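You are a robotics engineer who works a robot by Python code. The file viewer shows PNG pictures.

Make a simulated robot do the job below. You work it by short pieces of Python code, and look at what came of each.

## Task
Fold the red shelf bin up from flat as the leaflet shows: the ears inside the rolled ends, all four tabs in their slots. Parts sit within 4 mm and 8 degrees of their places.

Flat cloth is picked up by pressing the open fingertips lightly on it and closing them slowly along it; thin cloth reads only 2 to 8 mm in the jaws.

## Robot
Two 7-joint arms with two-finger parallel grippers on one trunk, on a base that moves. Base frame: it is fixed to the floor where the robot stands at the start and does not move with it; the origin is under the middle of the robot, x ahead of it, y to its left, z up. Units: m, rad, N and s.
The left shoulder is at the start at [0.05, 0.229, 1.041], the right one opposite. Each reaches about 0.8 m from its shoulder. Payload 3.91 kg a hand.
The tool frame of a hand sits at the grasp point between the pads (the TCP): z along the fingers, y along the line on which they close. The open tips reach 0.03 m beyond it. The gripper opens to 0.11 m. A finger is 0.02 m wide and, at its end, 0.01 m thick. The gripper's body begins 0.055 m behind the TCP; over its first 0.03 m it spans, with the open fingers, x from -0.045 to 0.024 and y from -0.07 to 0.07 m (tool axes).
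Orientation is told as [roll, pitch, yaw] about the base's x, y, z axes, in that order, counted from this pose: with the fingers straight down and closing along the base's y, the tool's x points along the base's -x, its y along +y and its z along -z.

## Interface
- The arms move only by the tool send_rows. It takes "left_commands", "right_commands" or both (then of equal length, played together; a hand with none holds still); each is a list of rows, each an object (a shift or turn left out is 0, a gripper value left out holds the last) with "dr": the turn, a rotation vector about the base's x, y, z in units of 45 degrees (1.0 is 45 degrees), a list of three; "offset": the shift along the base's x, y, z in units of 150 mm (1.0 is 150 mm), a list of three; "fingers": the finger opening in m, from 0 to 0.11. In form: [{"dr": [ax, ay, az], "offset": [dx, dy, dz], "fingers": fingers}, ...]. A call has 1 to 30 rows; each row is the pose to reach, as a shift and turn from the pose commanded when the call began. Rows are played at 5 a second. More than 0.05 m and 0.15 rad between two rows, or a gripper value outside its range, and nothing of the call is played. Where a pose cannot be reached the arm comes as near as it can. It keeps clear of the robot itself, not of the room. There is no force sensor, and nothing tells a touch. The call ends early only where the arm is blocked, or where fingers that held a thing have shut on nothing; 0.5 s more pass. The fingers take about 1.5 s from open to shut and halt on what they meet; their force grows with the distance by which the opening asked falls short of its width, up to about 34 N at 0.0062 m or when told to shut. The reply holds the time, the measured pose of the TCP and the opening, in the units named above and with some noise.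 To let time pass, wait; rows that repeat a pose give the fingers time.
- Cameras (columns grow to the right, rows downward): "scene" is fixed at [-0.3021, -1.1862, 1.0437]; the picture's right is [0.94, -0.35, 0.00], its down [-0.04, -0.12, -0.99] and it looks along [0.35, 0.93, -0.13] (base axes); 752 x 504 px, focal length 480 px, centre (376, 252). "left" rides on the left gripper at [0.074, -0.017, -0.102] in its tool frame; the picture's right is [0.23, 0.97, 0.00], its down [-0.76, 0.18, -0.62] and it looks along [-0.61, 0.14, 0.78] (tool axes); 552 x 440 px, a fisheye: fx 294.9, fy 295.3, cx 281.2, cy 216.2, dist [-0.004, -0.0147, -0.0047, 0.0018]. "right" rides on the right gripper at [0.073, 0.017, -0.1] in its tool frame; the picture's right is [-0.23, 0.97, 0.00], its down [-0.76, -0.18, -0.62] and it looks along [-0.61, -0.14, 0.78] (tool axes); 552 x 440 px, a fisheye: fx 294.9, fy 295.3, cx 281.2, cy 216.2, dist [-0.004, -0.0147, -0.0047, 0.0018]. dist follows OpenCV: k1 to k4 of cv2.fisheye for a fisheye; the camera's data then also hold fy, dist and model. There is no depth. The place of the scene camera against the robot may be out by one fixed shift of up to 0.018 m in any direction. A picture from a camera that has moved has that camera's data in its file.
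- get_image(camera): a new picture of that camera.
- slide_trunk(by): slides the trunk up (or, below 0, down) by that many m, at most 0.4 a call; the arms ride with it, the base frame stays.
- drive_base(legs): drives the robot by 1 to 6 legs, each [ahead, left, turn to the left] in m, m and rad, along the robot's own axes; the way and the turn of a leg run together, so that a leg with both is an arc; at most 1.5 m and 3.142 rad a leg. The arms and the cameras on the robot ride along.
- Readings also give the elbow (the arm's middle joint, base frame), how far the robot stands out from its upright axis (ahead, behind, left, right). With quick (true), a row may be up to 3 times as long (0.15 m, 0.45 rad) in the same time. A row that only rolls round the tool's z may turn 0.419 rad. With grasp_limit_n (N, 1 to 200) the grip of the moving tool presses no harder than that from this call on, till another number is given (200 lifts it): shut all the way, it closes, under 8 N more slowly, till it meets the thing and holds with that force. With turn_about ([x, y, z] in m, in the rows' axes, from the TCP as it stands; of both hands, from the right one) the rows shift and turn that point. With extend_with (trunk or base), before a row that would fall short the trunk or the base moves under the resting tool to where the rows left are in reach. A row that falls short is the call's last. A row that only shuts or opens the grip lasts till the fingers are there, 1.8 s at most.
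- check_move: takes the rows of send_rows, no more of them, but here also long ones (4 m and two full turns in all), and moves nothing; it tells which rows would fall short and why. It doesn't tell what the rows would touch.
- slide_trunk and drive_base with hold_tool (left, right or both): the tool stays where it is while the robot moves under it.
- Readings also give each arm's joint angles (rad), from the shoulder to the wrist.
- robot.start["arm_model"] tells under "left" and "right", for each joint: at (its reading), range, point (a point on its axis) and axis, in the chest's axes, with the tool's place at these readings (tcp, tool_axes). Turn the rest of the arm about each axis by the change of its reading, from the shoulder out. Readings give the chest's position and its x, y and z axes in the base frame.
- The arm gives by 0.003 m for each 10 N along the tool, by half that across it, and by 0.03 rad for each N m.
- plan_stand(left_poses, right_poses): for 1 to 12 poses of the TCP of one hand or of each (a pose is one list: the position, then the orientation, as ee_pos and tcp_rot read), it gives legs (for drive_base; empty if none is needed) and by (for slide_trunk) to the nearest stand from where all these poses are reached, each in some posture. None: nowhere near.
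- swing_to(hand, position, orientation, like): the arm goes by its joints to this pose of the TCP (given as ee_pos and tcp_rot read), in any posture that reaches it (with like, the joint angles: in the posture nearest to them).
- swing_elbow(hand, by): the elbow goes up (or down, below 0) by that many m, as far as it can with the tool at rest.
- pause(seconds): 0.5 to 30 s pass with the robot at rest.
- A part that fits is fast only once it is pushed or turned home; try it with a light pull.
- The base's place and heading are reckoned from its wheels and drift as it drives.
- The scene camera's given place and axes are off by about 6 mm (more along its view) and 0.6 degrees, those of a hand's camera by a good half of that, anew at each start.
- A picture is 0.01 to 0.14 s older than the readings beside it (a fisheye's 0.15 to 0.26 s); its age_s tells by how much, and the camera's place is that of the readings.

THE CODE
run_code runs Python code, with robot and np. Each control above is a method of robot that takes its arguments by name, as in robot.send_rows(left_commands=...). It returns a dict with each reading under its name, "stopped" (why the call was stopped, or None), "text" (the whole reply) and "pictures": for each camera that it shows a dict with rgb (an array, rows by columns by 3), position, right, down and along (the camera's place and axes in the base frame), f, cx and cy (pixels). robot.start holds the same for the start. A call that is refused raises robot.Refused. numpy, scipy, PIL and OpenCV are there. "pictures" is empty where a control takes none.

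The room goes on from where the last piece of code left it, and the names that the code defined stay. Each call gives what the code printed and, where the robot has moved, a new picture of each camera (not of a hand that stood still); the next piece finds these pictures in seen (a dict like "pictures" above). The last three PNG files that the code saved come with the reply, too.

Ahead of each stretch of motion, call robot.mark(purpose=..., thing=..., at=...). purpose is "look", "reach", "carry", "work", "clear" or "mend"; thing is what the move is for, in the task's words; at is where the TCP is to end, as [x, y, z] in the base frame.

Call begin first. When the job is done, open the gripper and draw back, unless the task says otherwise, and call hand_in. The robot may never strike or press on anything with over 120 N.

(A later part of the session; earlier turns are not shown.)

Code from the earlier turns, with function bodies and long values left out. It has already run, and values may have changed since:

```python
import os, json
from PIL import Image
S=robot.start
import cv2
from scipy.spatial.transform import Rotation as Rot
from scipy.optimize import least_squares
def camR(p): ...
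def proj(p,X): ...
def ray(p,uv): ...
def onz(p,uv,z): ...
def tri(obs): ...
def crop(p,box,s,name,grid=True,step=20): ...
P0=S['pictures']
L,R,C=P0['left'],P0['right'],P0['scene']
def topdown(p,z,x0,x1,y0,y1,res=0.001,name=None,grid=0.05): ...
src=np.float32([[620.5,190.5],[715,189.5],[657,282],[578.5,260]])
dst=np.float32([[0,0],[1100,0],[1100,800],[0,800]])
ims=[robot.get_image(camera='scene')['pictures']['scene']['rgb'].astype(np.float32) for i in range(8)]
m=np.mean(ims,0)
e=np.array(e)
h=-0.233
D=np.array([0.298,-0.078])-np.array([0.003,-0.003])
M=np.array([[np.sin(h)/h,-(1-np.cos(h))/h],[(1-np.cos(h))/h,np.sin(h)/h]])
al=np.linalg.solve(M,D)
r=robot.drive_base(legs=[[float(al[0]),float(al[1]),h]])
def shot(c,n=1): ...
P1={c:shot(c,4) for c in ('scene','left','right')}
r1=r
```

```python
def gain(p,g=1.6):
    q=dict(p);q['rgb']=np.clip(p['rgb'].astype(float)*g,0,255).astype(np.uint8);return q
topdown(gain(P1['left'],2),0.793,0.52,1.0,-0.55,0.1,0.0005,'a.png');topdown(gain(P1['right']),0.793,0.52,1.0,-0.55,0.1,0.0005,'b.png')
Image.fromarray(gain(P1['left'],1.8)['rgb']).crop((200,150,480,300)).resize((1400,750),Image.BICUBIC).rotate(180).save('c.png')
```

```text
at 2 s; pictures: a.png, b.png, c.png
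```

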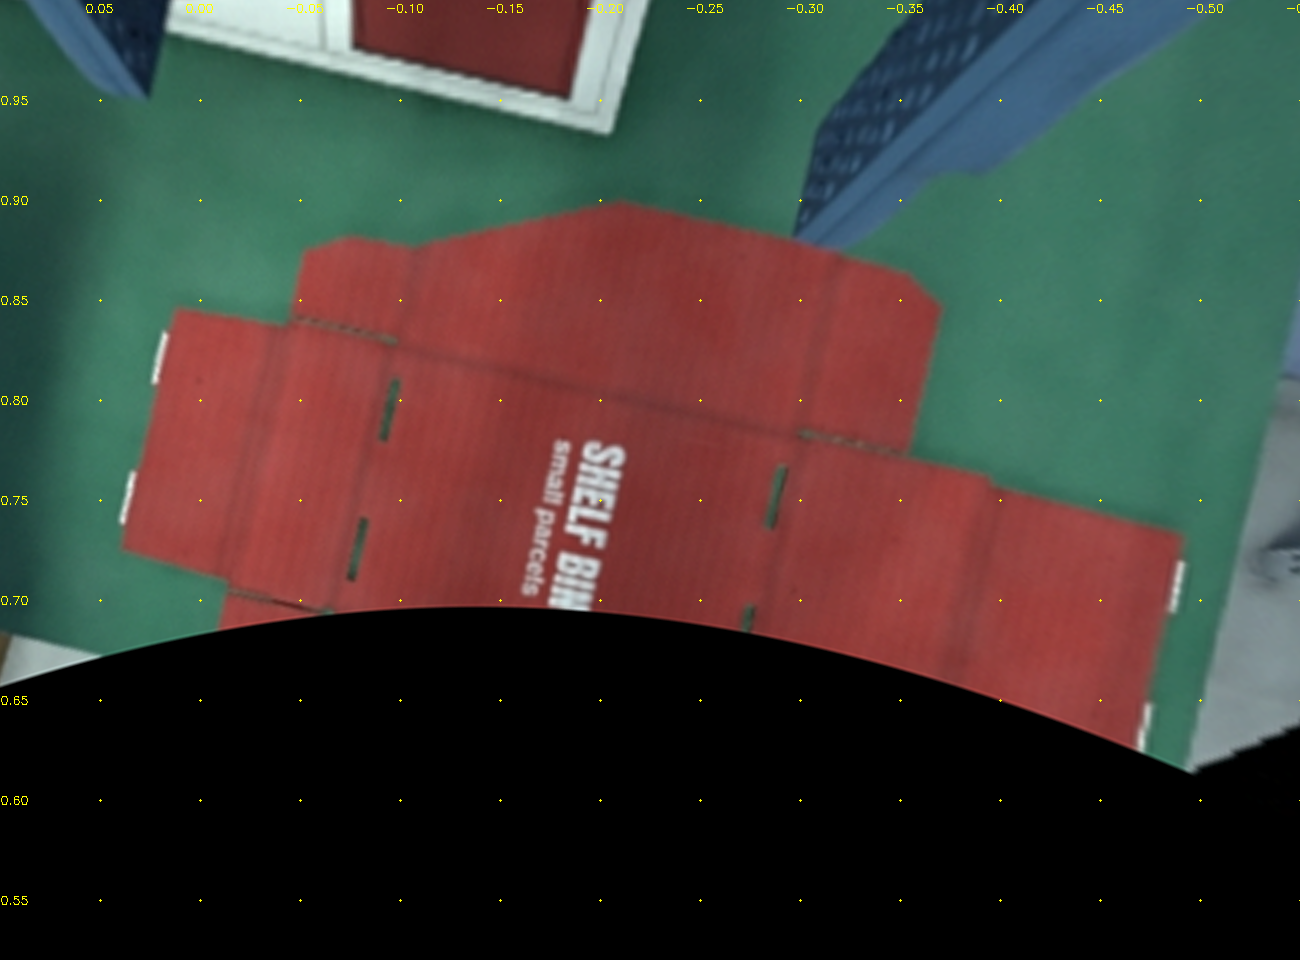

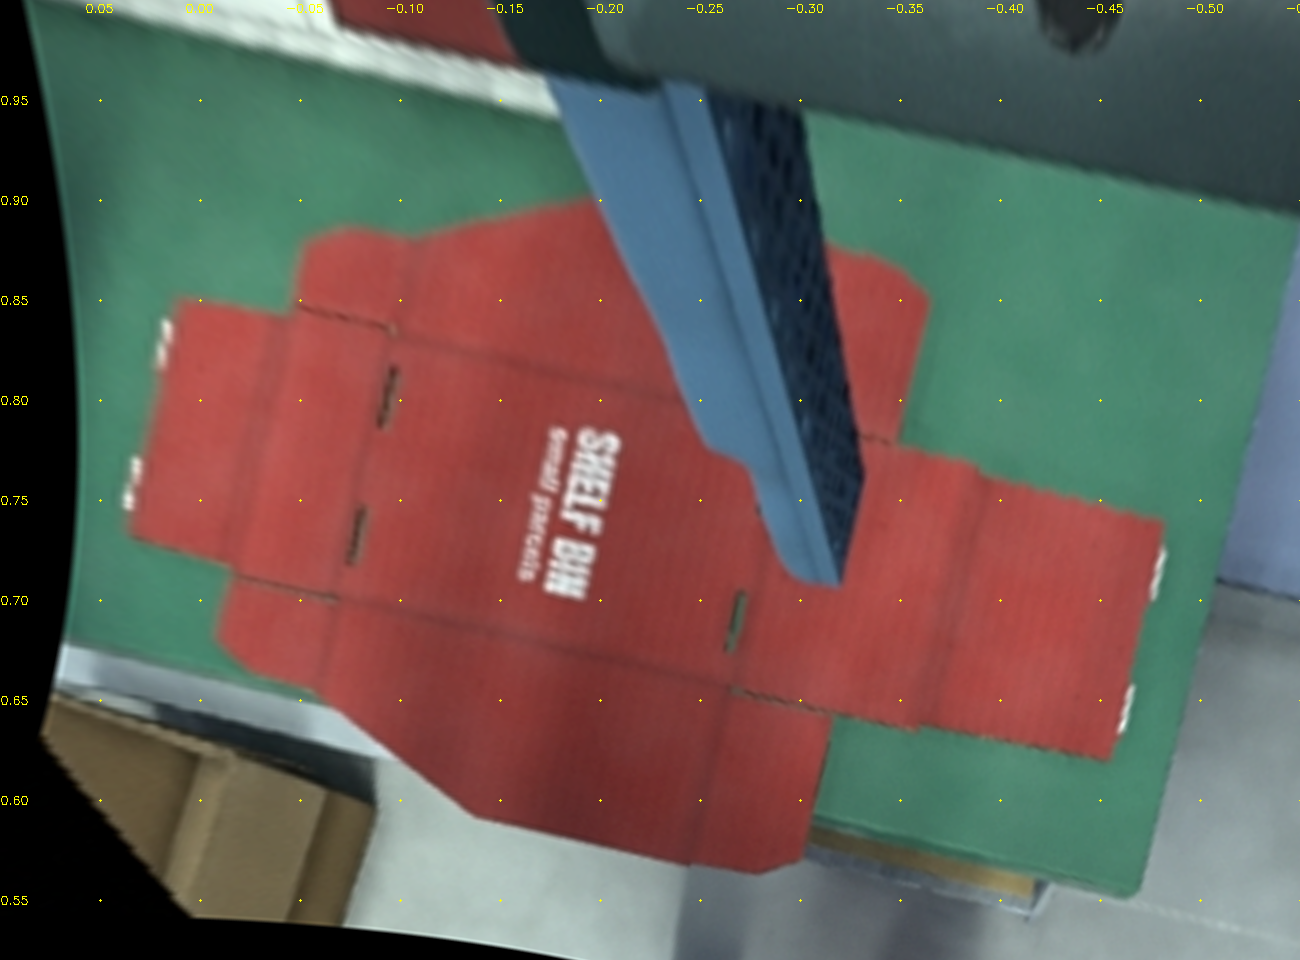

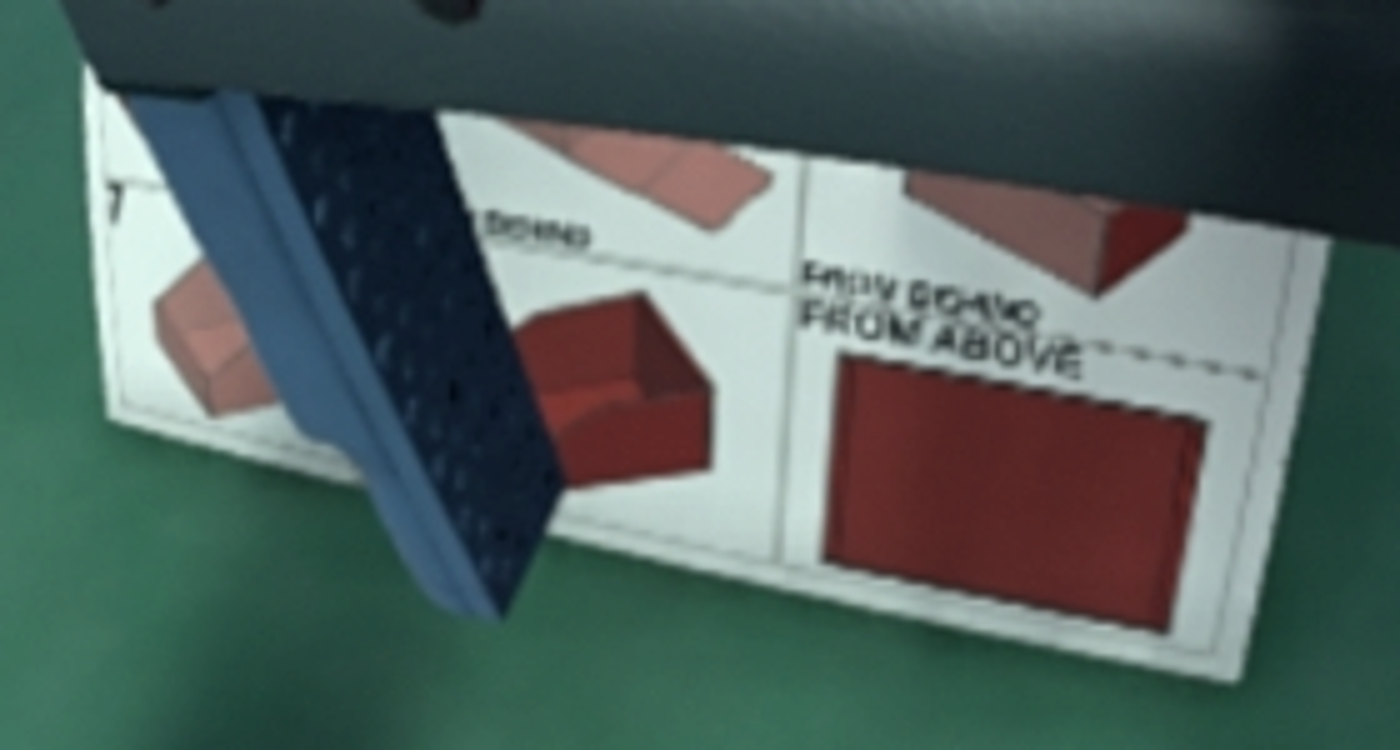

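```python
WH=-0.228; WO=np.array([0.744,-0.183,0.790]); WR=Rot.from_euler('z',WH).as_matrix()
def w2b(X): return np.asarray(X,float)@WR.T+WO
def b2w(X): return (np.asarray(X,float)-WO)@WR
def tdw(p,z,u0,u1,v0,v1,res=0.0005,name=None,grid=0.02):
    us=np.arange(u1,u0,-res); vs=np.arange(v1,v0,-res)
    X=np.stack([*np.meshgrid(us,vs,indexing='ij'),np.full((len(us),len(vs)),z)],-1)
    uv=proj(p,w2b(X)).astype(np.float32)
    a=cv2.remap(p['rgb'],uv[...,0],uv[...,1],cv2.INTER_CUBIC)
    if grid:
        for x in np.arange(np.ceil(u0/grid-1e-9)*grid,u1,grid):
            r=int(round((u1-x)/res)); cv2.putText(a,'%d'%round(x*1000),(0,r+4),0,.4,(255,255,0),1)
            for y in np.arange(np.ceil(v0/grid-1e-9)*grid,v1,grid):
                cv2.circle(a,(int(round((v1-y)/res)),r),1,(255,255,0),-1)
        for y in np.arange(np.ceil(v0/grid-1e-9)*grid,v1,grid):
            cv2.putText(a,'%d'%round(y*1000),(int(round((v1-y)/res))-15,12),0,.35,(255,255,0),1)
    if name: Image.fromarray(a).save(name)
    return a
tdw(gain(P1['left'],2),0.003,-0.2,0.22,-0.35,0.25,0.0005,'a.png');tdw(gain(P1['right']),0.003,-0.2,0.22,-0.35,0.25,0.0005,'b.png')
Image.fromarray(gain(P1['right'],1.5)['rgb']).crop((452,190,552,370)).resize((700,1260),Image.BICUBIC).rotate(180).save('c.png')
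```

```text
at 2 s; pictures: a.png, b.png, c.png
```

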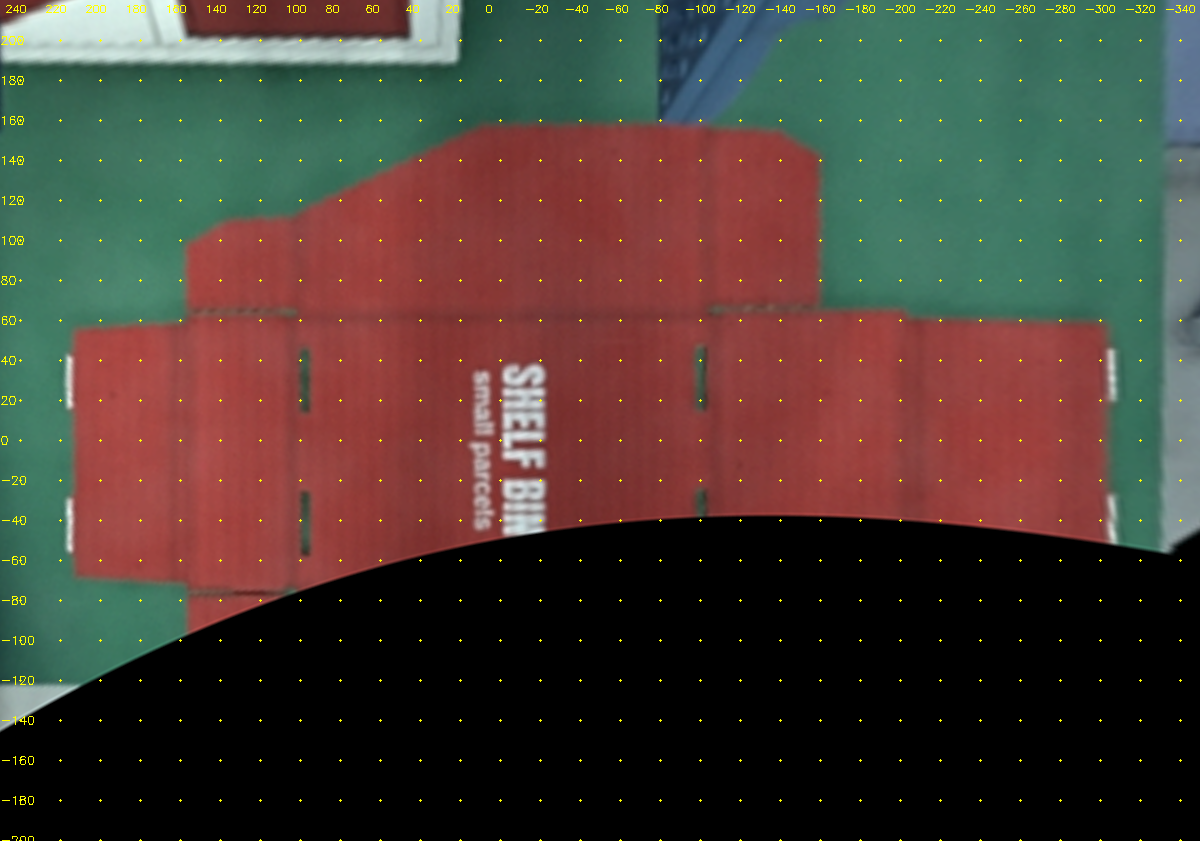

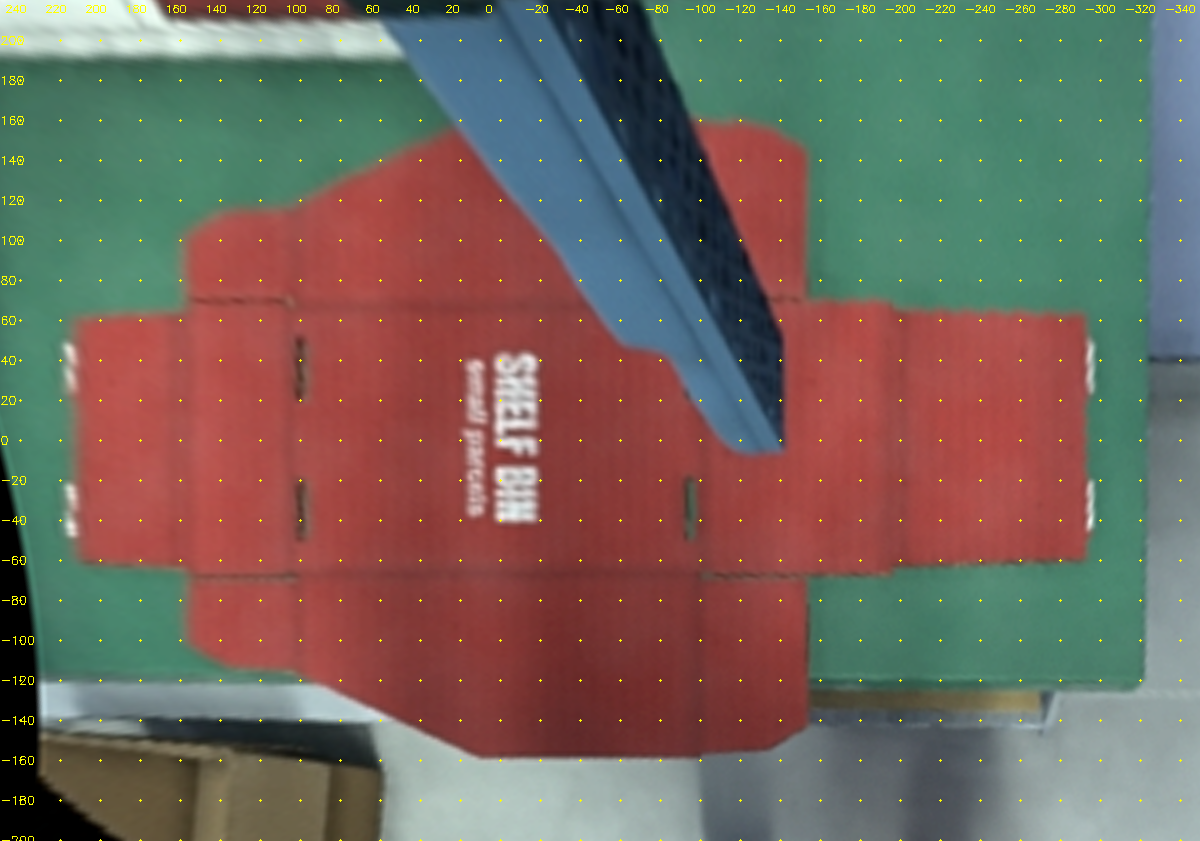

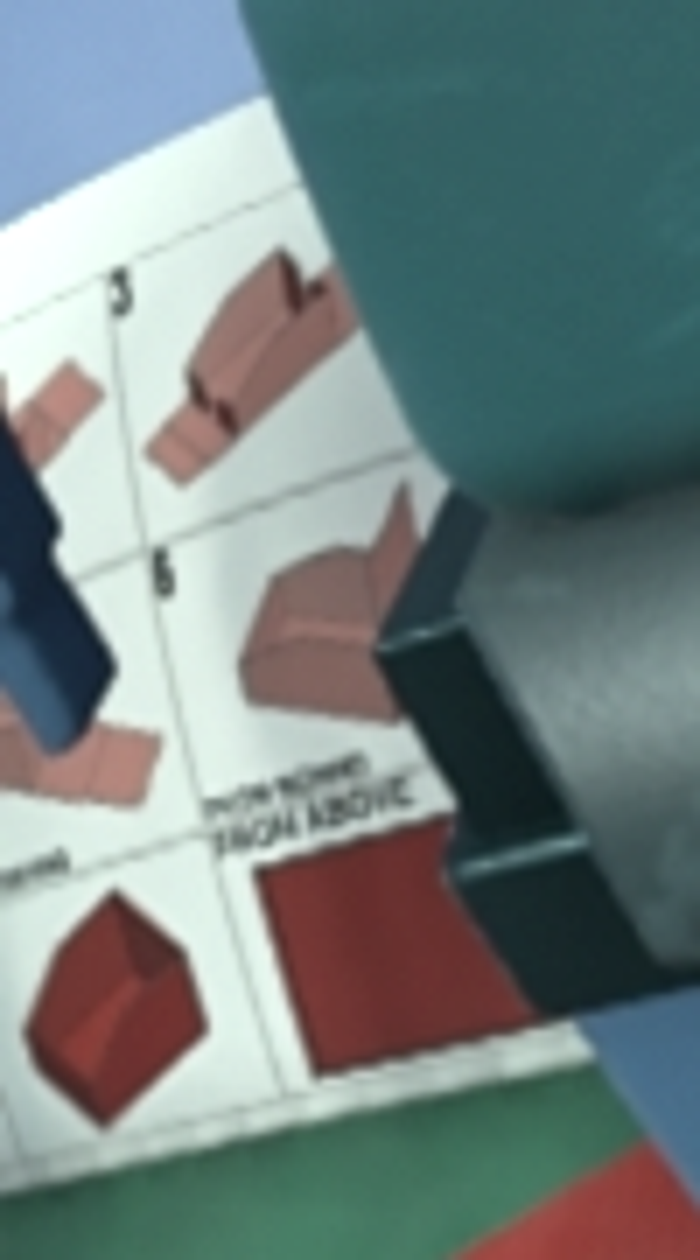

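```python
rs=[robot.get_image(camera='left') for i in range(6)]
print(rs[0].keys())
for q in rs: print(q.get('t'),q.get('left_ee_pos'),q.get('left_tcp_rot'),q.get('chest position'),q['pictures']['left']['position'],q['pictures']['left']['along'])
print(np.abs(rs[0]['pictures']['left']['rgb'].astype(int)-rs[1]['pictures']['left']['rgb']).mean())
AM=S['arm_model']
R0=np.diag([-1.,1,-1])
def rpy2R(rpy): return Rot.from_euler('xyz',rpy).as_matrix()@R0
def R2rpy(Rm): return Rot.from_matrix(Rm@R0.T).as_euler('xyz')
def fk(hand,q):
    m=AM[hand];Rm=np.eye(3);t=np.zeros(3);pts=[];axs=[]
    for i in range(7):
        p=np.array(m['point'][i]);a=np.array(m['axis'][i]);a=a/np.linalg.norm(a)
        pts.append(Rm@p+t);axs.append(Rm@a)
        Ri=Rot.from_rotvec(a*(q[i]-m['at'][i])).as_matrix()
        t=t+Rm@(p-Ri@p);Rm=Rm@Ri
    return Rm@np.array(m['tcp'])+t,Rm@np.array(m['tool_axes']).T,np.array(pts),np.array(axs)
for hnd in('left','right'):
    p,Rm,pts,_=fk(hnd,r1[hnd+'_joint angles'])
    CA=np.array(r1['chest axes']).T
    print(CA@p+r1['chest position'],r1[hnd+'_ee_pos'],b2w(r1[hnd+'_ee_pos']))
    print(fk(hnd,np.zeros(7))[2])
    for rr,PP in((S,P0),(r1,P1)):
        Rt=rpy2R(rr[hnd+'_tcp_rot']);print(Rt.T@(PP[hnd]['position']-rr[hnd+'_ee_pos']),Rt.T@PP[hnd]['along'])
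print(b2w(r1['chest position']))
```

```text
dict_keys(['stopped', 'text', 'taken', 'pictures'])
None None None None [ 0.7228 -0.1323  1.1852] [ 0.6231  0.0061 -0.7821]
None None None None [ 0.7228 -0.1323  1.1852] [ 0.6231  0.0061 -0.7821]
None None None None [ 0.7228 -0.1323  1.1852] [ 0.6231  0.0061 -0.7821]
None None None None [ 0.7228 -0.1323  1.1852] [ 0.6231  0.0061 -0.7821]
None None None None [ 0.7228 -0.1323  1.1852] [ 0.6231  0.0061 -0.7821]
None None None None [ 0.7228 -0.1323  1.1852] [ 0.6231  0.0061 -0.7821]
3.9995594532279313
[ 0.7975 -0.1314  1.0812] [0.7972, -0.1306, 1.0822] [0.04   0.0631 0.2922]
[[ 0.05    0.1646  0.    ]
 [ 0.05    0.229   0.    ]
 [ 0.05    0.229  -0.093 ]
 [ 0.07    0.229  -0.3099]
 [ 0.0499  0.229  -0.406 ]
 [ 0.05    0.2291 -0.6099]
 [ 0.05    0.2291 -0.6649]]
[ 0.0727 -0.0175 -0.1019] [-0.6058  0.1424  0.7827]
[ 0.0722 -0.0179 -0.103 ] [-0.6068  0.1419  0.7821]
[ 0.5519 -0.4113  1.0934] [0.5514, -0.4098, 1.0939] [-0.1364 -0.2645  0.3039]
[[ 0.05   -0.1646  0.    ]
 [ 0.05   -0.229   0.    ]
 [ 0.05   -0.229  -0.093 ]
 [ 0.0701 -0.229  -0.31  ]
 [ 0.0501 -0.229  -0.406 ]
 [ 0.0502 -0.229  -0.61  ]
 [ 0.0502 -0.2289 -0.665 ]]
[ 0.0723  0.0178 -0.1009] [-0.6066 -0.1418  0.7823]
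[ 0.0725  0.0158 -0.1004] [-0.6092 -0.1426  0.78  ]
[-0.4525  0.0042  0.2502]
at 2 s; pictures: none, as the robot has not moved
```

```python
def ori(fwd=0,left=0,yaw=0):
    # fingers tilted so that they point forward (+u) by fwd deg and to the left (+v) by left deg; yaw about vertical first. W frame
    return Rot.from_euler('x',left,degrees=True).as_matrix()@Rot.from_euler('y',-fwd,degrees=True).as_matrix()@Rot.from_euler('z',yaw,degrees=True).as_matrix()@R0
def tip2tcp(tip_mm,Rw): return np.array(tip_mm,float)/1000-0.03*Rw[:,2]
def ik(hand,pc,Rc,q0):
    lo,hi=np.array(AM[hand]['range']).T
    def f(q):
        p,Rm,_,_=fk(hand,q)
        mg=np.minimum(q-lo,hi-q)
        return np.r_[(p-pc)*100,Rot.from_matrix(Rm@Rc.T).as_rotvec()*20,0.1*np.exp(-4*mg),0.003*(q-q0)]
    s=least_squares(f,np.clip(q0,lo+1e-3,hi-1e-3),bounds=(lo,hi),max_nfev=60)
    q=s.x;return q,np.linalg.norm(s.fun[:3])*10,np.minimum(q-lo,hi-q)
keys=[('left',(0,98,3),ori()),('right',(-150,-55,-12),ori(25)),('right',(-45,-55,55),ori(15)),('right',(172,-55,0),ori()),('right',(45,-55,55),ori()),
('right',(85,-135,20),ori()),('right',(-85,-135,20),ori()),('right',(0,-28,3),ori()),('left',(85,135,15),ori()),('left',(0,265,0),ori()),('left',(0,100,100),ori()),('right',(0,-340,0),ori()),('right',(0,-100,170),ori())]
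ch=np.array(r1['chest position']);CA=np.array(r1['chest axes']).T
for fw in(0,0.04):
  for dz in(0,0.08,0.15,0.2):
    out=[]
    for hnd,tip,Rw in keys:
        pc=CA.T@(w2b(tip2tcp(tip,Rw))-ch)-[fw,0,dz]
        q,e,mg=ik(hnd,pc,CA.T@WR@Rw,np.array(AM[hnd]['at']))
        out.append('%.0f/%.2f(j%d)'%(e,mg.min(),mg.argmin()+1))
    print(fw,dz,' '.join(out))
```

```text
0 0 0/0.65(j6) 42/0.00(j4) 19/0.00(j2) 109/0.00(j1) 46/0.00(j1) 31/0.00(j2) 0/0.05(j2) 60/0.00(j1) 0/0.62(j6) 0/0.62(j6) 0/0.60(j6) 0/0.28(j1) 7/0.00(j1)
0 0.08 0/0.70(j6) 73/0.00(j1) 39/0.00(j1) 141/0.00(j2) 66/0.00(j1) 56/0.00(j1) 8/0.00(j1) 90/0.00(j1) 0/0.68(j6) 0/0.71(j6) 0/0.64(j6) 0/0.11(j1) 8/0.00(j2)
0 0.15 0/0.75(j6) 113/0.00(j1) 70/0.00(j1) 178/0.00(j1) 96/0.00(j1) 91/0.00(j1) 44/0.00(j1) 128/0.00(j1) 0/0.70(j7) 0/0.70(j7) 0/0.69(j6) 10/0.00(j1) 18/0.00(j1)
0 0.2 0/0.79(j6) 140/0.00(j2) 100/0.00(j1) 210/0.00(j1) 124/0.00(j1) 123/0.00(j1) 78/0.00(j1) 161/0.00(j2) 0/0.65(j7) 0/0.67(j7) 0/0.71(j6) 49/0.00(j1) 32/0.00(j2)
0.04 0 0/0.62(j4) 54/0.00(j1) 17/0.00(j1) 90/0.00(j1) 35/0.00(j1) 16/0.00(j2) 0/0.08(j2) 51/0.00(j2) 0/0.63(j6) 0/0.53(j4) 0/0.62(j6) 0/0.39(j1) 0/0.00(j2)
0.04 0.08 0/0.68(j4) 78/0.00(j1) 37/0.00(j1) 122/0.00(j1) 55/0.00(j1) 40/0.00(j1) 4/0.00(j1) 81/0.00(j1) 0/0.68(j6) 0/0.59(j4) 0/0.62(j4) 0/0.19(j1) 0/0.00(j2)
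0.04 0.15 0/0.74(j6) 117/0.00(j1) 67/0.00(j1) 160/0.00(j1) 84/0.00(j1) 76/0.00(j1) 40/0.00(j1) 119/0.00(j2) 0/0.75(j6) 0/0.70(j4) 0/0.65(j4) 0/0.00(j1) 9/0.00(j1)
0.04 0.2 0/0.78(j6) 144/0.00(j1) 96/0.00(j1) 192/0.00(j2) 113/0.00(j1) 108/0.00(j1) 74/0.00(j1) 153/0.00(j2) 0/0.80(j7) 0/0.77(j7) 0/0.71(j4) 37/0.00(j1) 22/0.00(j2)
at 2 s; pictures: none, as the robot has not moved
```

```python
print(fk('left',np.zeros(7))[3],fk('right',np.zeros(7))[3],fk('left',np.zeros(7))[1],fk('right',np.zeros(7))[1])
rng=np.random.default_rng(0)
Rw=ori();pc=CA.T@(w2b(tip2tcp((0,-55,30),Rw))-ch)-[0,0,0.1]
lo,hi=np.array(AM['right']['range']).T
for i in range(14):
    q,e,mg=ik('right',pc,CA.T@WR@Rw,rng.uniform(lo,hi))
    if e<1: print(q,mg.min())
```

```text
[[ 0.     -1.      0.    ]
 [ 1.      0.      0.0001]
 [-0.0001 -0.      1.    ]
 [ 0.     -1.      0.0001]
 [-0.0001  0.0001  1.    ]
 [-0.0001 -1.      0.0001]
 [-0.0002  0.0001  1.    ]] [[ 0.     -1.      0.    ]
 [-1.      0.     -0.0001]
 [ 0.      0.0001 -1.    ]
 [-0.0001 -1.     -0.0001]
 [ 0.0002  0.0001 -1.    ]
 [-0.0001 -1.     -0.0002]
 [ 0.0001  0.0002 -1.    ]] [[-1.      0.0001  0.0002]
 [ 0.0001  1.     -0.0001]
 [-0.0002 -0.0001 -1.    ]] [[-1.      0.0001  0.0001]
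 [ 0.0001  1.      0.0002]
 [-0.0001  0.0002 -1.    ]]
[ 1.8315  0.2504 -2.2454  1.6366  1.8319 -0.9656  1.2254] 0.3202089299317845
[ 1.3688  0.4202 -1.625   1.6365 -1.7654  1.4482 -1.8993] 0.5589141091051406
[ 1.3738  0.42   -1.6314  1.6365 -1.7613  1.4437 -1.8984] 0.5634635835014858
[ 1.1967  0.4112 -1.4027  1.6365  1.2303 -1.6046  1.1994] 0.4025509151303297
[ 1.1641  0.4055 -1.3602  1.6365  1.2013 -1.634   1.1885] 0.3731021406047179
[ 1.4433  0.4132 -1.7217  1.6366  1.4383 -1.3781  1.254 ] 0.6290277632627672
[ 1.4108  0.4171 -1.6795  1.6366  1.411  -1.4088  1.2494] 0.5983729823253792
at 2 s; pictures: none, as the robot has not moved
```

```python
QN=np.array([1.37,0.42,-1.63,1.64,-1.76,1.45,-1.9])
for fw in(0,0.04):
  for dz in(0,0.08,0.15,0.2):
    out=[]
    for hnd,tip,Rw in keys:
        pc=CA.T@(w2b(tip2tcp(tip,Rw))-ch)-[fw,0,dz]
        q,e,mg=ik(hnd,pc,CA.T@WR@Rw,QN)
        out.append('%.0f/%.2f(j%d)'%(e,mg.min(),mg.argmin()+1))
    print(fw,dz,' '.join(out))
```

```text
0 0 0/0.66(j6) 0/0.05(j4) 0/0.43(j4) 0/0.39(j2) 0/0.60(j6) 0/0.59(j6) 0/0.37(j4) 0/0.64(j6) 0/0.61(j6) 0/0.62(j6) 0/0.60(j6) 0/0.48(j7) 0/0.52(j6)
0 0.08 0/0.70(j6) 0/0.16(j4) 0/0.46(j4) 0/0.31(j2) 0/0.62(j6) 0/0.69(j6) 0/0.42(j4) 0/0.69(j6) 0/0.67(j6) 0/0.71(j6) 0/0.65(j6) 0/0.49(j7) 0/0.60(j6)
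0 0.15 0/0.75(j6) 0/0.25(j5) 0/0.53(j4) 7/0.10(j4) 0/0.71(j6) 0/0.71(j7) 0/0.52(j4) 0/0.69(j2) 0/0.70(j7) 0/0.70(j7) 0/0.68(j6) 0/0.48(j7) 0/0.65(j6)
0 0.2 0/0.79(j6) 0/0.17(j5) 0/0.62(j4) 16/0.10(j4) 0/0.70(j2) 0/0.66(j7) 0/0.62(j4) 0/0.66(j2) 0/0.65(j7) 0/0.67(j7) 0/0.72(j6) 0/0.46(j7) 0/0.68(j6)
0.04 0 0/0.62(j4) 7/0.00(j4) 0/0.30(j4) 0/0.56(j6) 0/0.63(j6) 0/0.63(j6) 0/0.23(j4) 0/0.66(j6) 0/0.64(j6) 0/0.53(j4) 0/0.60(j6) 0/0.54(j7) 0/0.54(j6)
0.04 0.08 0/0.68(j4) 0/0.08(j4) 0/0.32(j4) 0/0.53(j2) 0/0.68(j6) 0/0.69(j6) 0/0.28(j4) 0/0.70(j6) 0/0.70(j6) 0/0.59(j4) 0/0.62(j4) 0/0.55(j7) 0/0.61(j4)
0.04 0.15 0/0.74(j6) 0/0.21(j5) 0/0.40(j4) 0/0.46(j2) 0/0.71(j6) 0/0.75(j6) 0/0.38(j4) 0/0.72(j6) 0/0.75(j6) 0/0.70(j4) 0/0.65(j4) 0/0.55(j7) 0/0.59(j4)
0.04 0.2 0/0.78(j6) 0/0.14(j5) 0/0.49(j4) 0/0.34(j2) 0/0.74(j6) 0/0.80(j6) 0/0.49(j4) 0/0.71(j2) 0/0.80(j7) 0/0.77(j7) 0/0.71(j4) 0/0.55(j7) 0/0.61(j4)
at 2 s; pictures: none, as the robot has not moved
```

```python
def mark(purpose,thing,tip,Rw=None):
    Rw=ori() if Rw is None else Rw
    robot.mark(purpose=purpose,thing=thing,at=[float(x) for x in w2b(tip2tcp(tip,Rw))])
Rw=ori(5);tip=(-150,-110,130)
mark('reach','near side wall of the shelf bin',tip,Rw)
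r=robot.slide_trunk(by=0.08);print(r['text']);r2=r
P2={c:shot(c,4) for c in ('scene','left','right')}
ch=np.array(r['chest position']);CA=np.array(r['chest axes']).T
q,e,mg=ik('right',CA.T@(w2b(tip2tcp(tip,Rw))-ch),CA.T@WR@Rw,QN);print(q,e,mg)
q0=np.array(r['right_joint angles'])
for s in np.linspace(0,1,9):
    p,Rm,pts,_=fk('right',q0+s*(q-q0));print(b2w(CA@p+ch),Rm[:,2],b2w(CA@pts[3]+ch))
```

```text
t: 3.9
left_ee_pos: [0.7983, -0.1302, 1.1602]
left_tcp_rot: [0.0, 0.0, -0.22]
left_grip_width: 0.1098
left_joint angles: [1.951, 0.234, -1.401, 1.18, -1.309, 1.941, -2.115]
left_elbow: [0.6904, 0.1261, 1.238]
right_ee_pos: [0.5518, -0.411, 1.1743]
right_tcp_rot: [0.001, 0.002, -0.219]
right_grip_width: 0.1102
right_joint angles: [-0.087, 2.255, 0.632, 2.007, -0.744, 1.655, -2.41]
right_elbow: [0.2855, -0.5472, 1.3237]
trunk travel left (down, up): [-0.341, 0.162]
robot x, y, heading: [0.3029, -0.0761, -0.217]
stands out: [0.54, 0.295, 0.349, 0.537]
chest position: [0.3045, -0.0763, 1.1218]
chest axes: [[0.976, -0.2178, -0.0001], [0.2178, 0.976, 0.0001], [0.0001, -0.0001, 1.0]]
[ 1.9406  0.6827 -1.8599  2.4006 -1.5004  1.339  -1.455 ] 0.005873118248819977 [1.0264 1.0841 0.7057 0.1127 1.362  0.6681 1.547 ]
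[-0.1355 -0.2658  0.3844] [ 0.0004 -0.0008 -1.    ] [-0.3644 -0.4564  0.5347]
[-0.1393 -0.321   0.3575] [ 0.0659  0.1213 -0.9904] [-0.4043 -0.4949  0.4837]
[-0.1385 -0.3392  0.3146] [ 0.1001  0.2569 -0.9612] [-0.4159 -0.521   0.4213]
[-0.1288 -0.3183  0.2709] [ 0.0959  0.378  -0.9208] [-0.3973 -0.5331  0.3619]
[-0.1176 -0.2672  0.2384] [ 0.0552  0.4537 -0.8895] [-0.3535 -0.5308  0.319 ]
[-0.1154 -0.2024  0.2181] [-0.0011  0.4582 -0.8888] [-0.2948 -0.5147  0.3024]
[-0.1264 -0.1439  0.2021] [-0.0358  0.3792 -0.9246] [-0.2348 -0.4863  0.3159]
[-0.1435 -0.1094  0.1824] [-0.0117  0.22   -0.9754] [-0.1867 -0.4481  0.357 ]
[-0.1526 -0.11    0.1599] [ 0.0872 -0.0008 -0.9962] [-0.1611 -0.4026  0.4178]
at 4 s; pictures: scene, right, left
```

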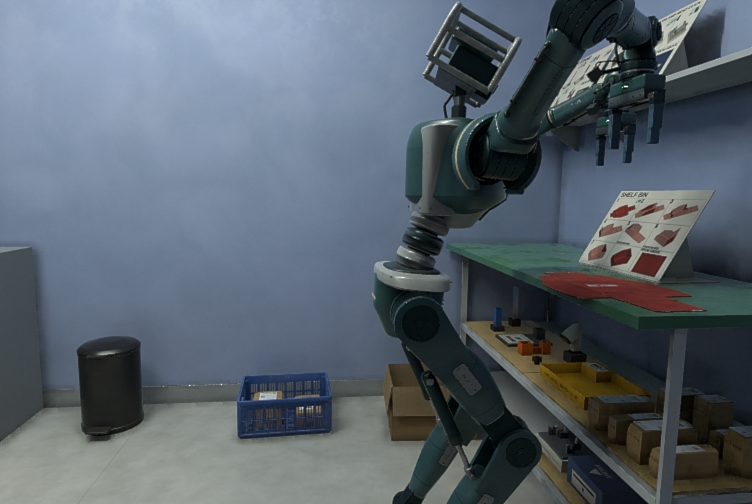

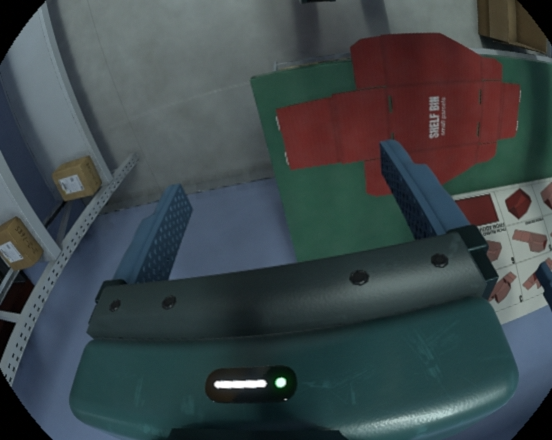

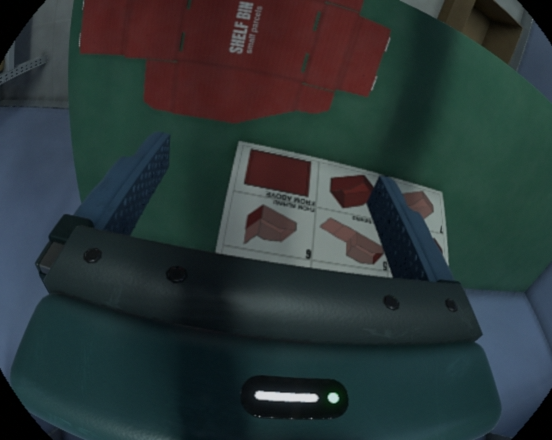

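```python
r=robot.swing_to(hand='right',position=[float(x) for x in w2b(tip2tcp(tip,Rw))],orientation=[float(x) for x in R2rpy(WR@Rw)],like=[float(x) for x in q]);print(r['text']);r3=r
print(w2b(tip2tcp(tip,Rw)),R2rpy(WR@Rw))
P3={c:shot(c,4) for c in ('scene','left','right')}
Image.fromarray(gain(P2['left'],1.8)['rgb']).crop((200,130,480,300)).resize((1400,850),Image.BICUBIC).rotate(180).save('c.png')
```

```text
t: 8.3
left_ee_pos: [0.7977, -0.1302, 1.1625]
left_tcp_rot: [0.0, 0.0, -0.22]
left_grip_width: 0.1098
left_joint angles: [1.95, 0.232, -1.395, 1.176, -1.312, 1.946, -2.115]
left_elbow: [0.6887, 0.1239, 1.2374]
right_ee_pos: [0.5712, -0.2569, 0.9499]
right_tcp_rot: [0.002, -0.086, -0.225]
right_grip_width: 0.1102
right_joint angles: [1.887, 0.7, -1.803, 2.4, -1.511, 1.386, -1.464]
right_elbow: [0.4947, -0.5441, 1.1944]
trunk travel left (down, up): [-0.341, 0.162]
robot x, y, heading: [0.3029, -0.076, -0.217]
stands out: [0.54, 0.295, 0.349, 0.478]
chest position: [0.3046, -0.0764, 1.1208]
chest axes: [[0.976, -0.2178, -0.0001], [0.2178, 0.976, 0.0], [0.0001, 0.0, 1.0]]
[ 0.5705 -0.2557  0.9499] [ 0.     -0.0873 -0.228 ]
at 8 s; pictures: scene, right, c.png
```

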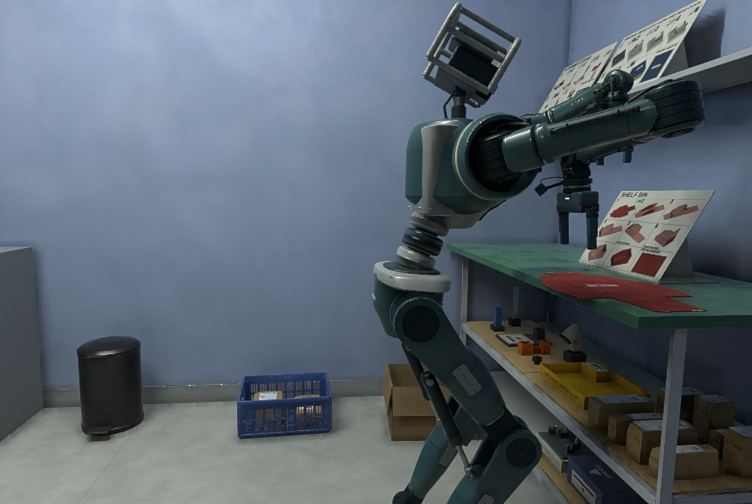

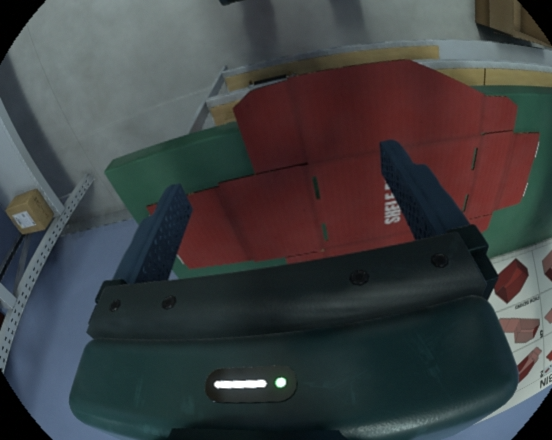

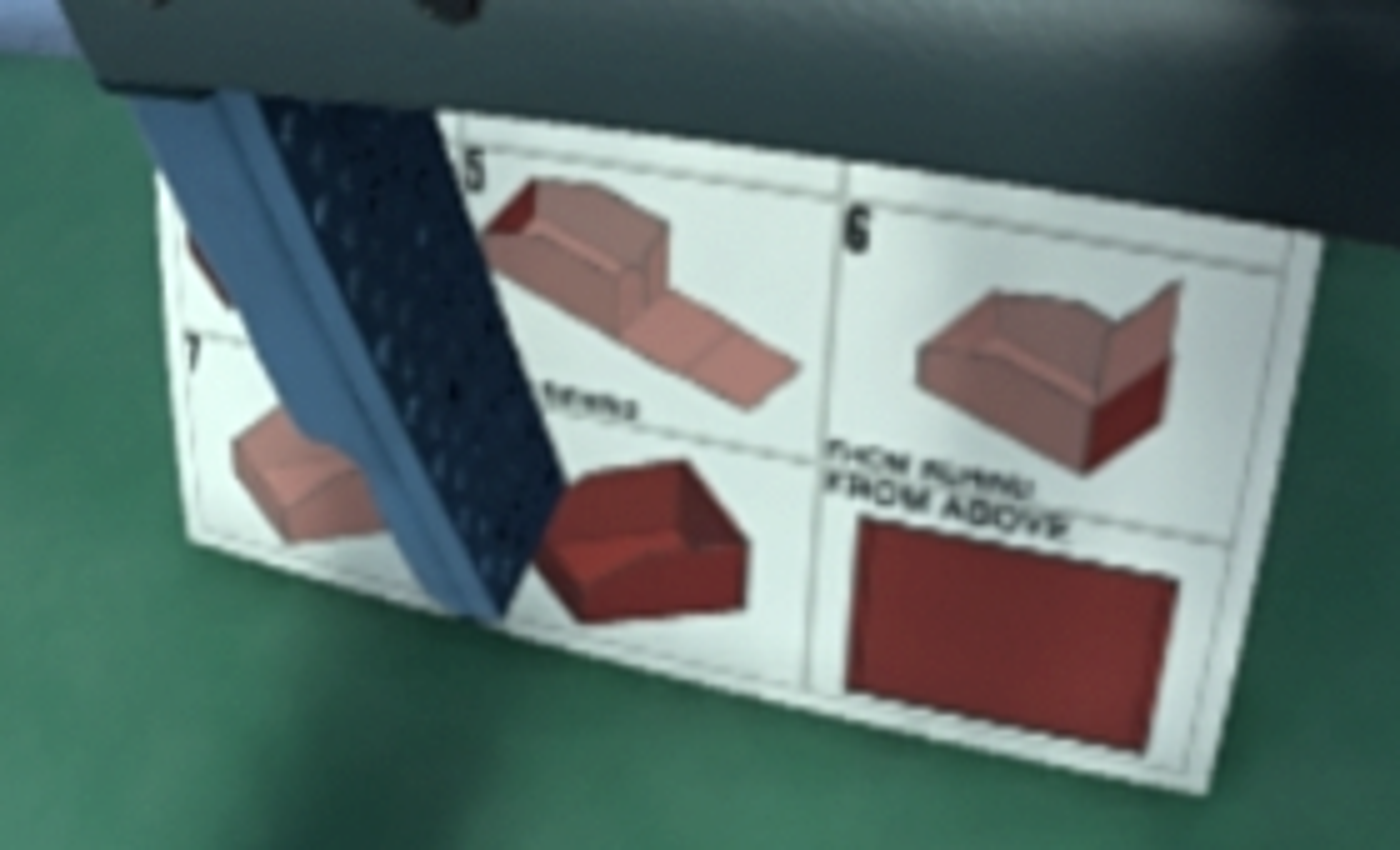

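```python
EXT={}
for hnd in('left','right'):
    ts=[];Rs=[]
    for rr,PP in((S,P0),(r1,P1),(r2,P2),(r3,P3)):
        Rt=rpy2R(rr[hnd+'_tcp_rot']);ts.append(Rt.T@(PP[hnd]['position']-rr[hnd+'_ee_pos']));Rs.append(Rt.T@camR(PP[hnd]))
    EXT[hnd]=(np.mean(ts,0),Rot.from_matrix(Rs).mean().as_matrix());print(np.array(ts))
def meas(r,hnd):
    Rw=WR.T@rpy2R(r[hnd+'_tcp_rot']);return b2w(r[hnd+'_ee_pos']),Rw
CMD={'right':[tip2tcp(tip,Rw),Rw,0.11],'left':[(meas(r2,'left')[0]+meas(r3,'left')[0])/2,meas(r3,'left')[1],0.11]}
def cur(hnd):
    p,Rw,f=CMD[hnd];return ((p+0.03*Rw[:,2])*1000,Rw,f)
def lerp(a,b,s):
    rv=Rot.from_matrix(b[1]@a[1].T).as_rotvec()
    return (np.array(a[0],float)*(1-s)+np.array(b[0],float)*s,Rot.from_rotvec(rv*s).as_matrix()@a[1],a[2]*(1-s)+b[2]*s)
def path(wps,step=25,rstep=0.1,ease=True,n=None):
    d=[max(np.linalg.norm(np.array(b[0],float)-a[0])/step,np.linalg.norm(Rot.from_matrix(b[1]@a[1].T).as_rotvec())/rstep,abs(b[2]-a[2])/0.016,1e-6) for a,b in zip(wps,wps[1:])]
    c=np.r_[0,np.cumsum(d)]
    n=n or max(1,int(np.ceil(c[-1]+(1 if ease else 0))))
    w=np.ones(n)
    if ease and n>2: w[0]=w[-1]=0.5
    out=[]
    for s in np.cumsum(w)/w.sum()*c[-1]:
        i=min(np.searchsorted(c,s,'right')-1,len(d)-1);out.append(lerp(wps[i],wps[i+1],min(1,(s-c[i])/d[i])))
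    return out
def mkrows(hnd,ps):
    p0,Rr,f0=CMD[hnd];rows=[]
    for t,Rw,f in ps:
        rows.append({'offset':[float(x) for x in WR@(tip2tcp(t,Rw)-p0)/0.15],'dr':[float(x) for x in WR@Rot.from_matrix(Rw@Rr.T).as_rotvec()/(np.pi/4)],'fingers':float(np.clip(f,0,0.11))})
    return rows
LOG=[]
def report(r):
    for hnd in('left','right'):
        p,Rw=meas(r,hnd);t=(p+0.03*Rw[:,2])*1000;c=cur(hnd)
        print(hnd,'tip',np.round(t,1),'err',np.round(t-c[0],1),'rot err',np.round(np.degrees(Rot.from_matrix(Rw@c[1].T).as_rotvec()),1),'grip',r[hnd+'_grip_width'],'q',r[hnd+'_joint angles'])
    print('t',r['t'],'stopped',r['stopped'],'chest',np.round(b2w(r['chest position'])*1000,1))
def go(left=None,right=None,check=False,**kw):
    d={k:list(v) for k,v in(('left',left),('right',right)) if v}
    n=max(len(v) for v in d.values())
    for v in d.values(): v+= [v[-1]]*(n-len(v))
    if check:
        idx=np.unique(np.round(np.linspace(0,n-1,min(n,30))).astype(int))
        r=robot.check_move(**{k+'_commands':mkrows(k,[v[i] for i in idx]) for k,v in d.items()});print(n,'rows:',r['text']);return r
    for i in range(0,n,30):
        r=robot.send_rows(**{k+'_commands':mkrows(k,v[i:i+30]) for k,v in d.items()},**kw)
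        for k,v in d.items():
            t,Rw,f=v[i:i+30][-1];CMD[k]=[tip2tcp(t,Rw),Rw,f]
        LOG.append((r,{k:cur(k) for k in CMD}))
        extra=[l for l in r['text'].split('\n') if not l.startswith(('t:','left_','right_','trunk','robot x','stands','chest'))]
        if extra: print(extra)
        if r['stopped']: print('STOPPED',r['text']);break
    report(r);return r
def shots(n=4): return {c:shot(c,n) for c in ('scene','left','right')}
mark('reach','floor panel of the shelf bin',(0,98,3))
r4=go(left=path([cur('left'),((-10,98,120),ori(),0.08),((-10,98,60),ori(),0.08)],step=40))
print(r4['pictures'].keys())
P4=shots()
```

```text
[[ 0.0727 -0.0175 -0.1019]
 [ 0.0722 -0.0179 -0.103 ]
 [ 0.0737 -0.0193 -0.1032]
 [ 0.074  -0.0193 -0.1034]]
[[ 0.0723  0.0178 -0.1009]
 [ 0.0725  0.0158 -0.1004]
 [ 0.0737  0.0187 -0.1006]
 [ 0.0757  0.0169 -0.1007]]
["left joints allow a turn about the tool's z of: [1.047, -4.887]"]
left tip [-12.8  96.4  60.1] err [-2.8 -1.6  0.1] rot err [ 0.1 -0.3  0.2] grip 0.0802 q [1.607, 0.503, -1.784, 1.765, -1.581, 1.375, -1.887]
right tip [-148.9 -110.5  129.8] err [ 1.1 -0.5 -0.2] rot err [0.1 0.1 0.2] grip 0.1102 q [1.892, 0.696, -1.817, 2.398, -1.515, 1.374, -1.463]
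t 10.5 stopped None chest [-453.1    5.3  333.1]
dict_keys([])
at 10 s; pictures: scene, left
```

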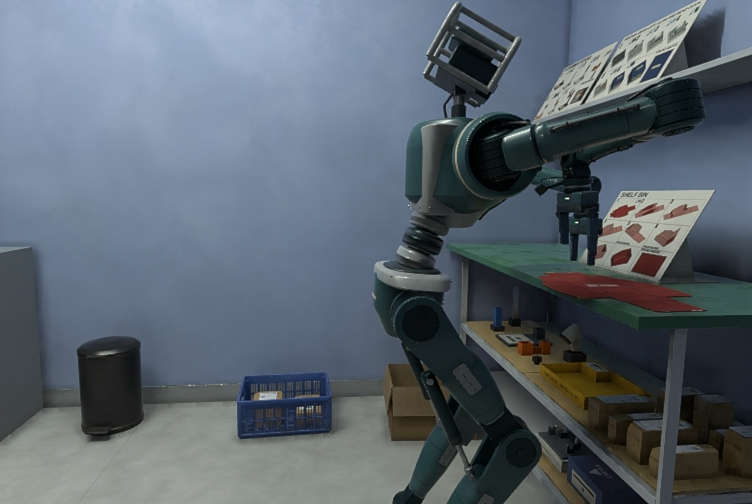

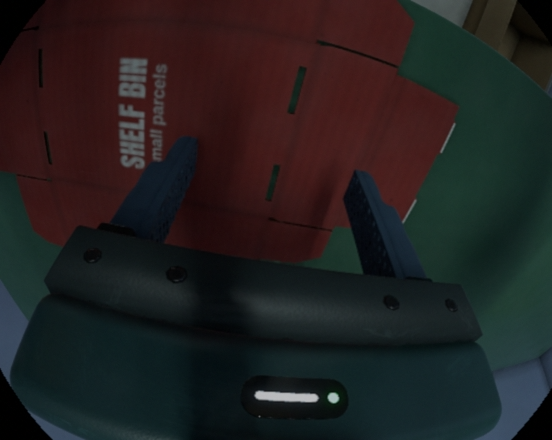

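```python
tdw(gain(P4['left'],2.2),0.003,-0.2,0.22,-0.35,0.25,0.0005,'a.png');tdw(gain(P3['right'],2),0.003,-0.2,0.22,-0.35,0.25,0.0005,'b.png')
a=[]
for p,box in((P0['left'],(110,120,190,200)),(P0['left'],(350,165,430,245)),(P0['right'],(130,170,210,250)),(P0['right'],(365,130,445,210))):
    crop(gain(p,2),box,8,'t.png',step=10);a.append(np.array(Image.open('t.png')))
os.remove('t.png')
Image.fromarray(np.vstack([np.hstack(a[:2]),np.hstack(a[2:])])).save('c.png')
```

```text
at 10 s; pictures: a.png, b.png, c.png
```

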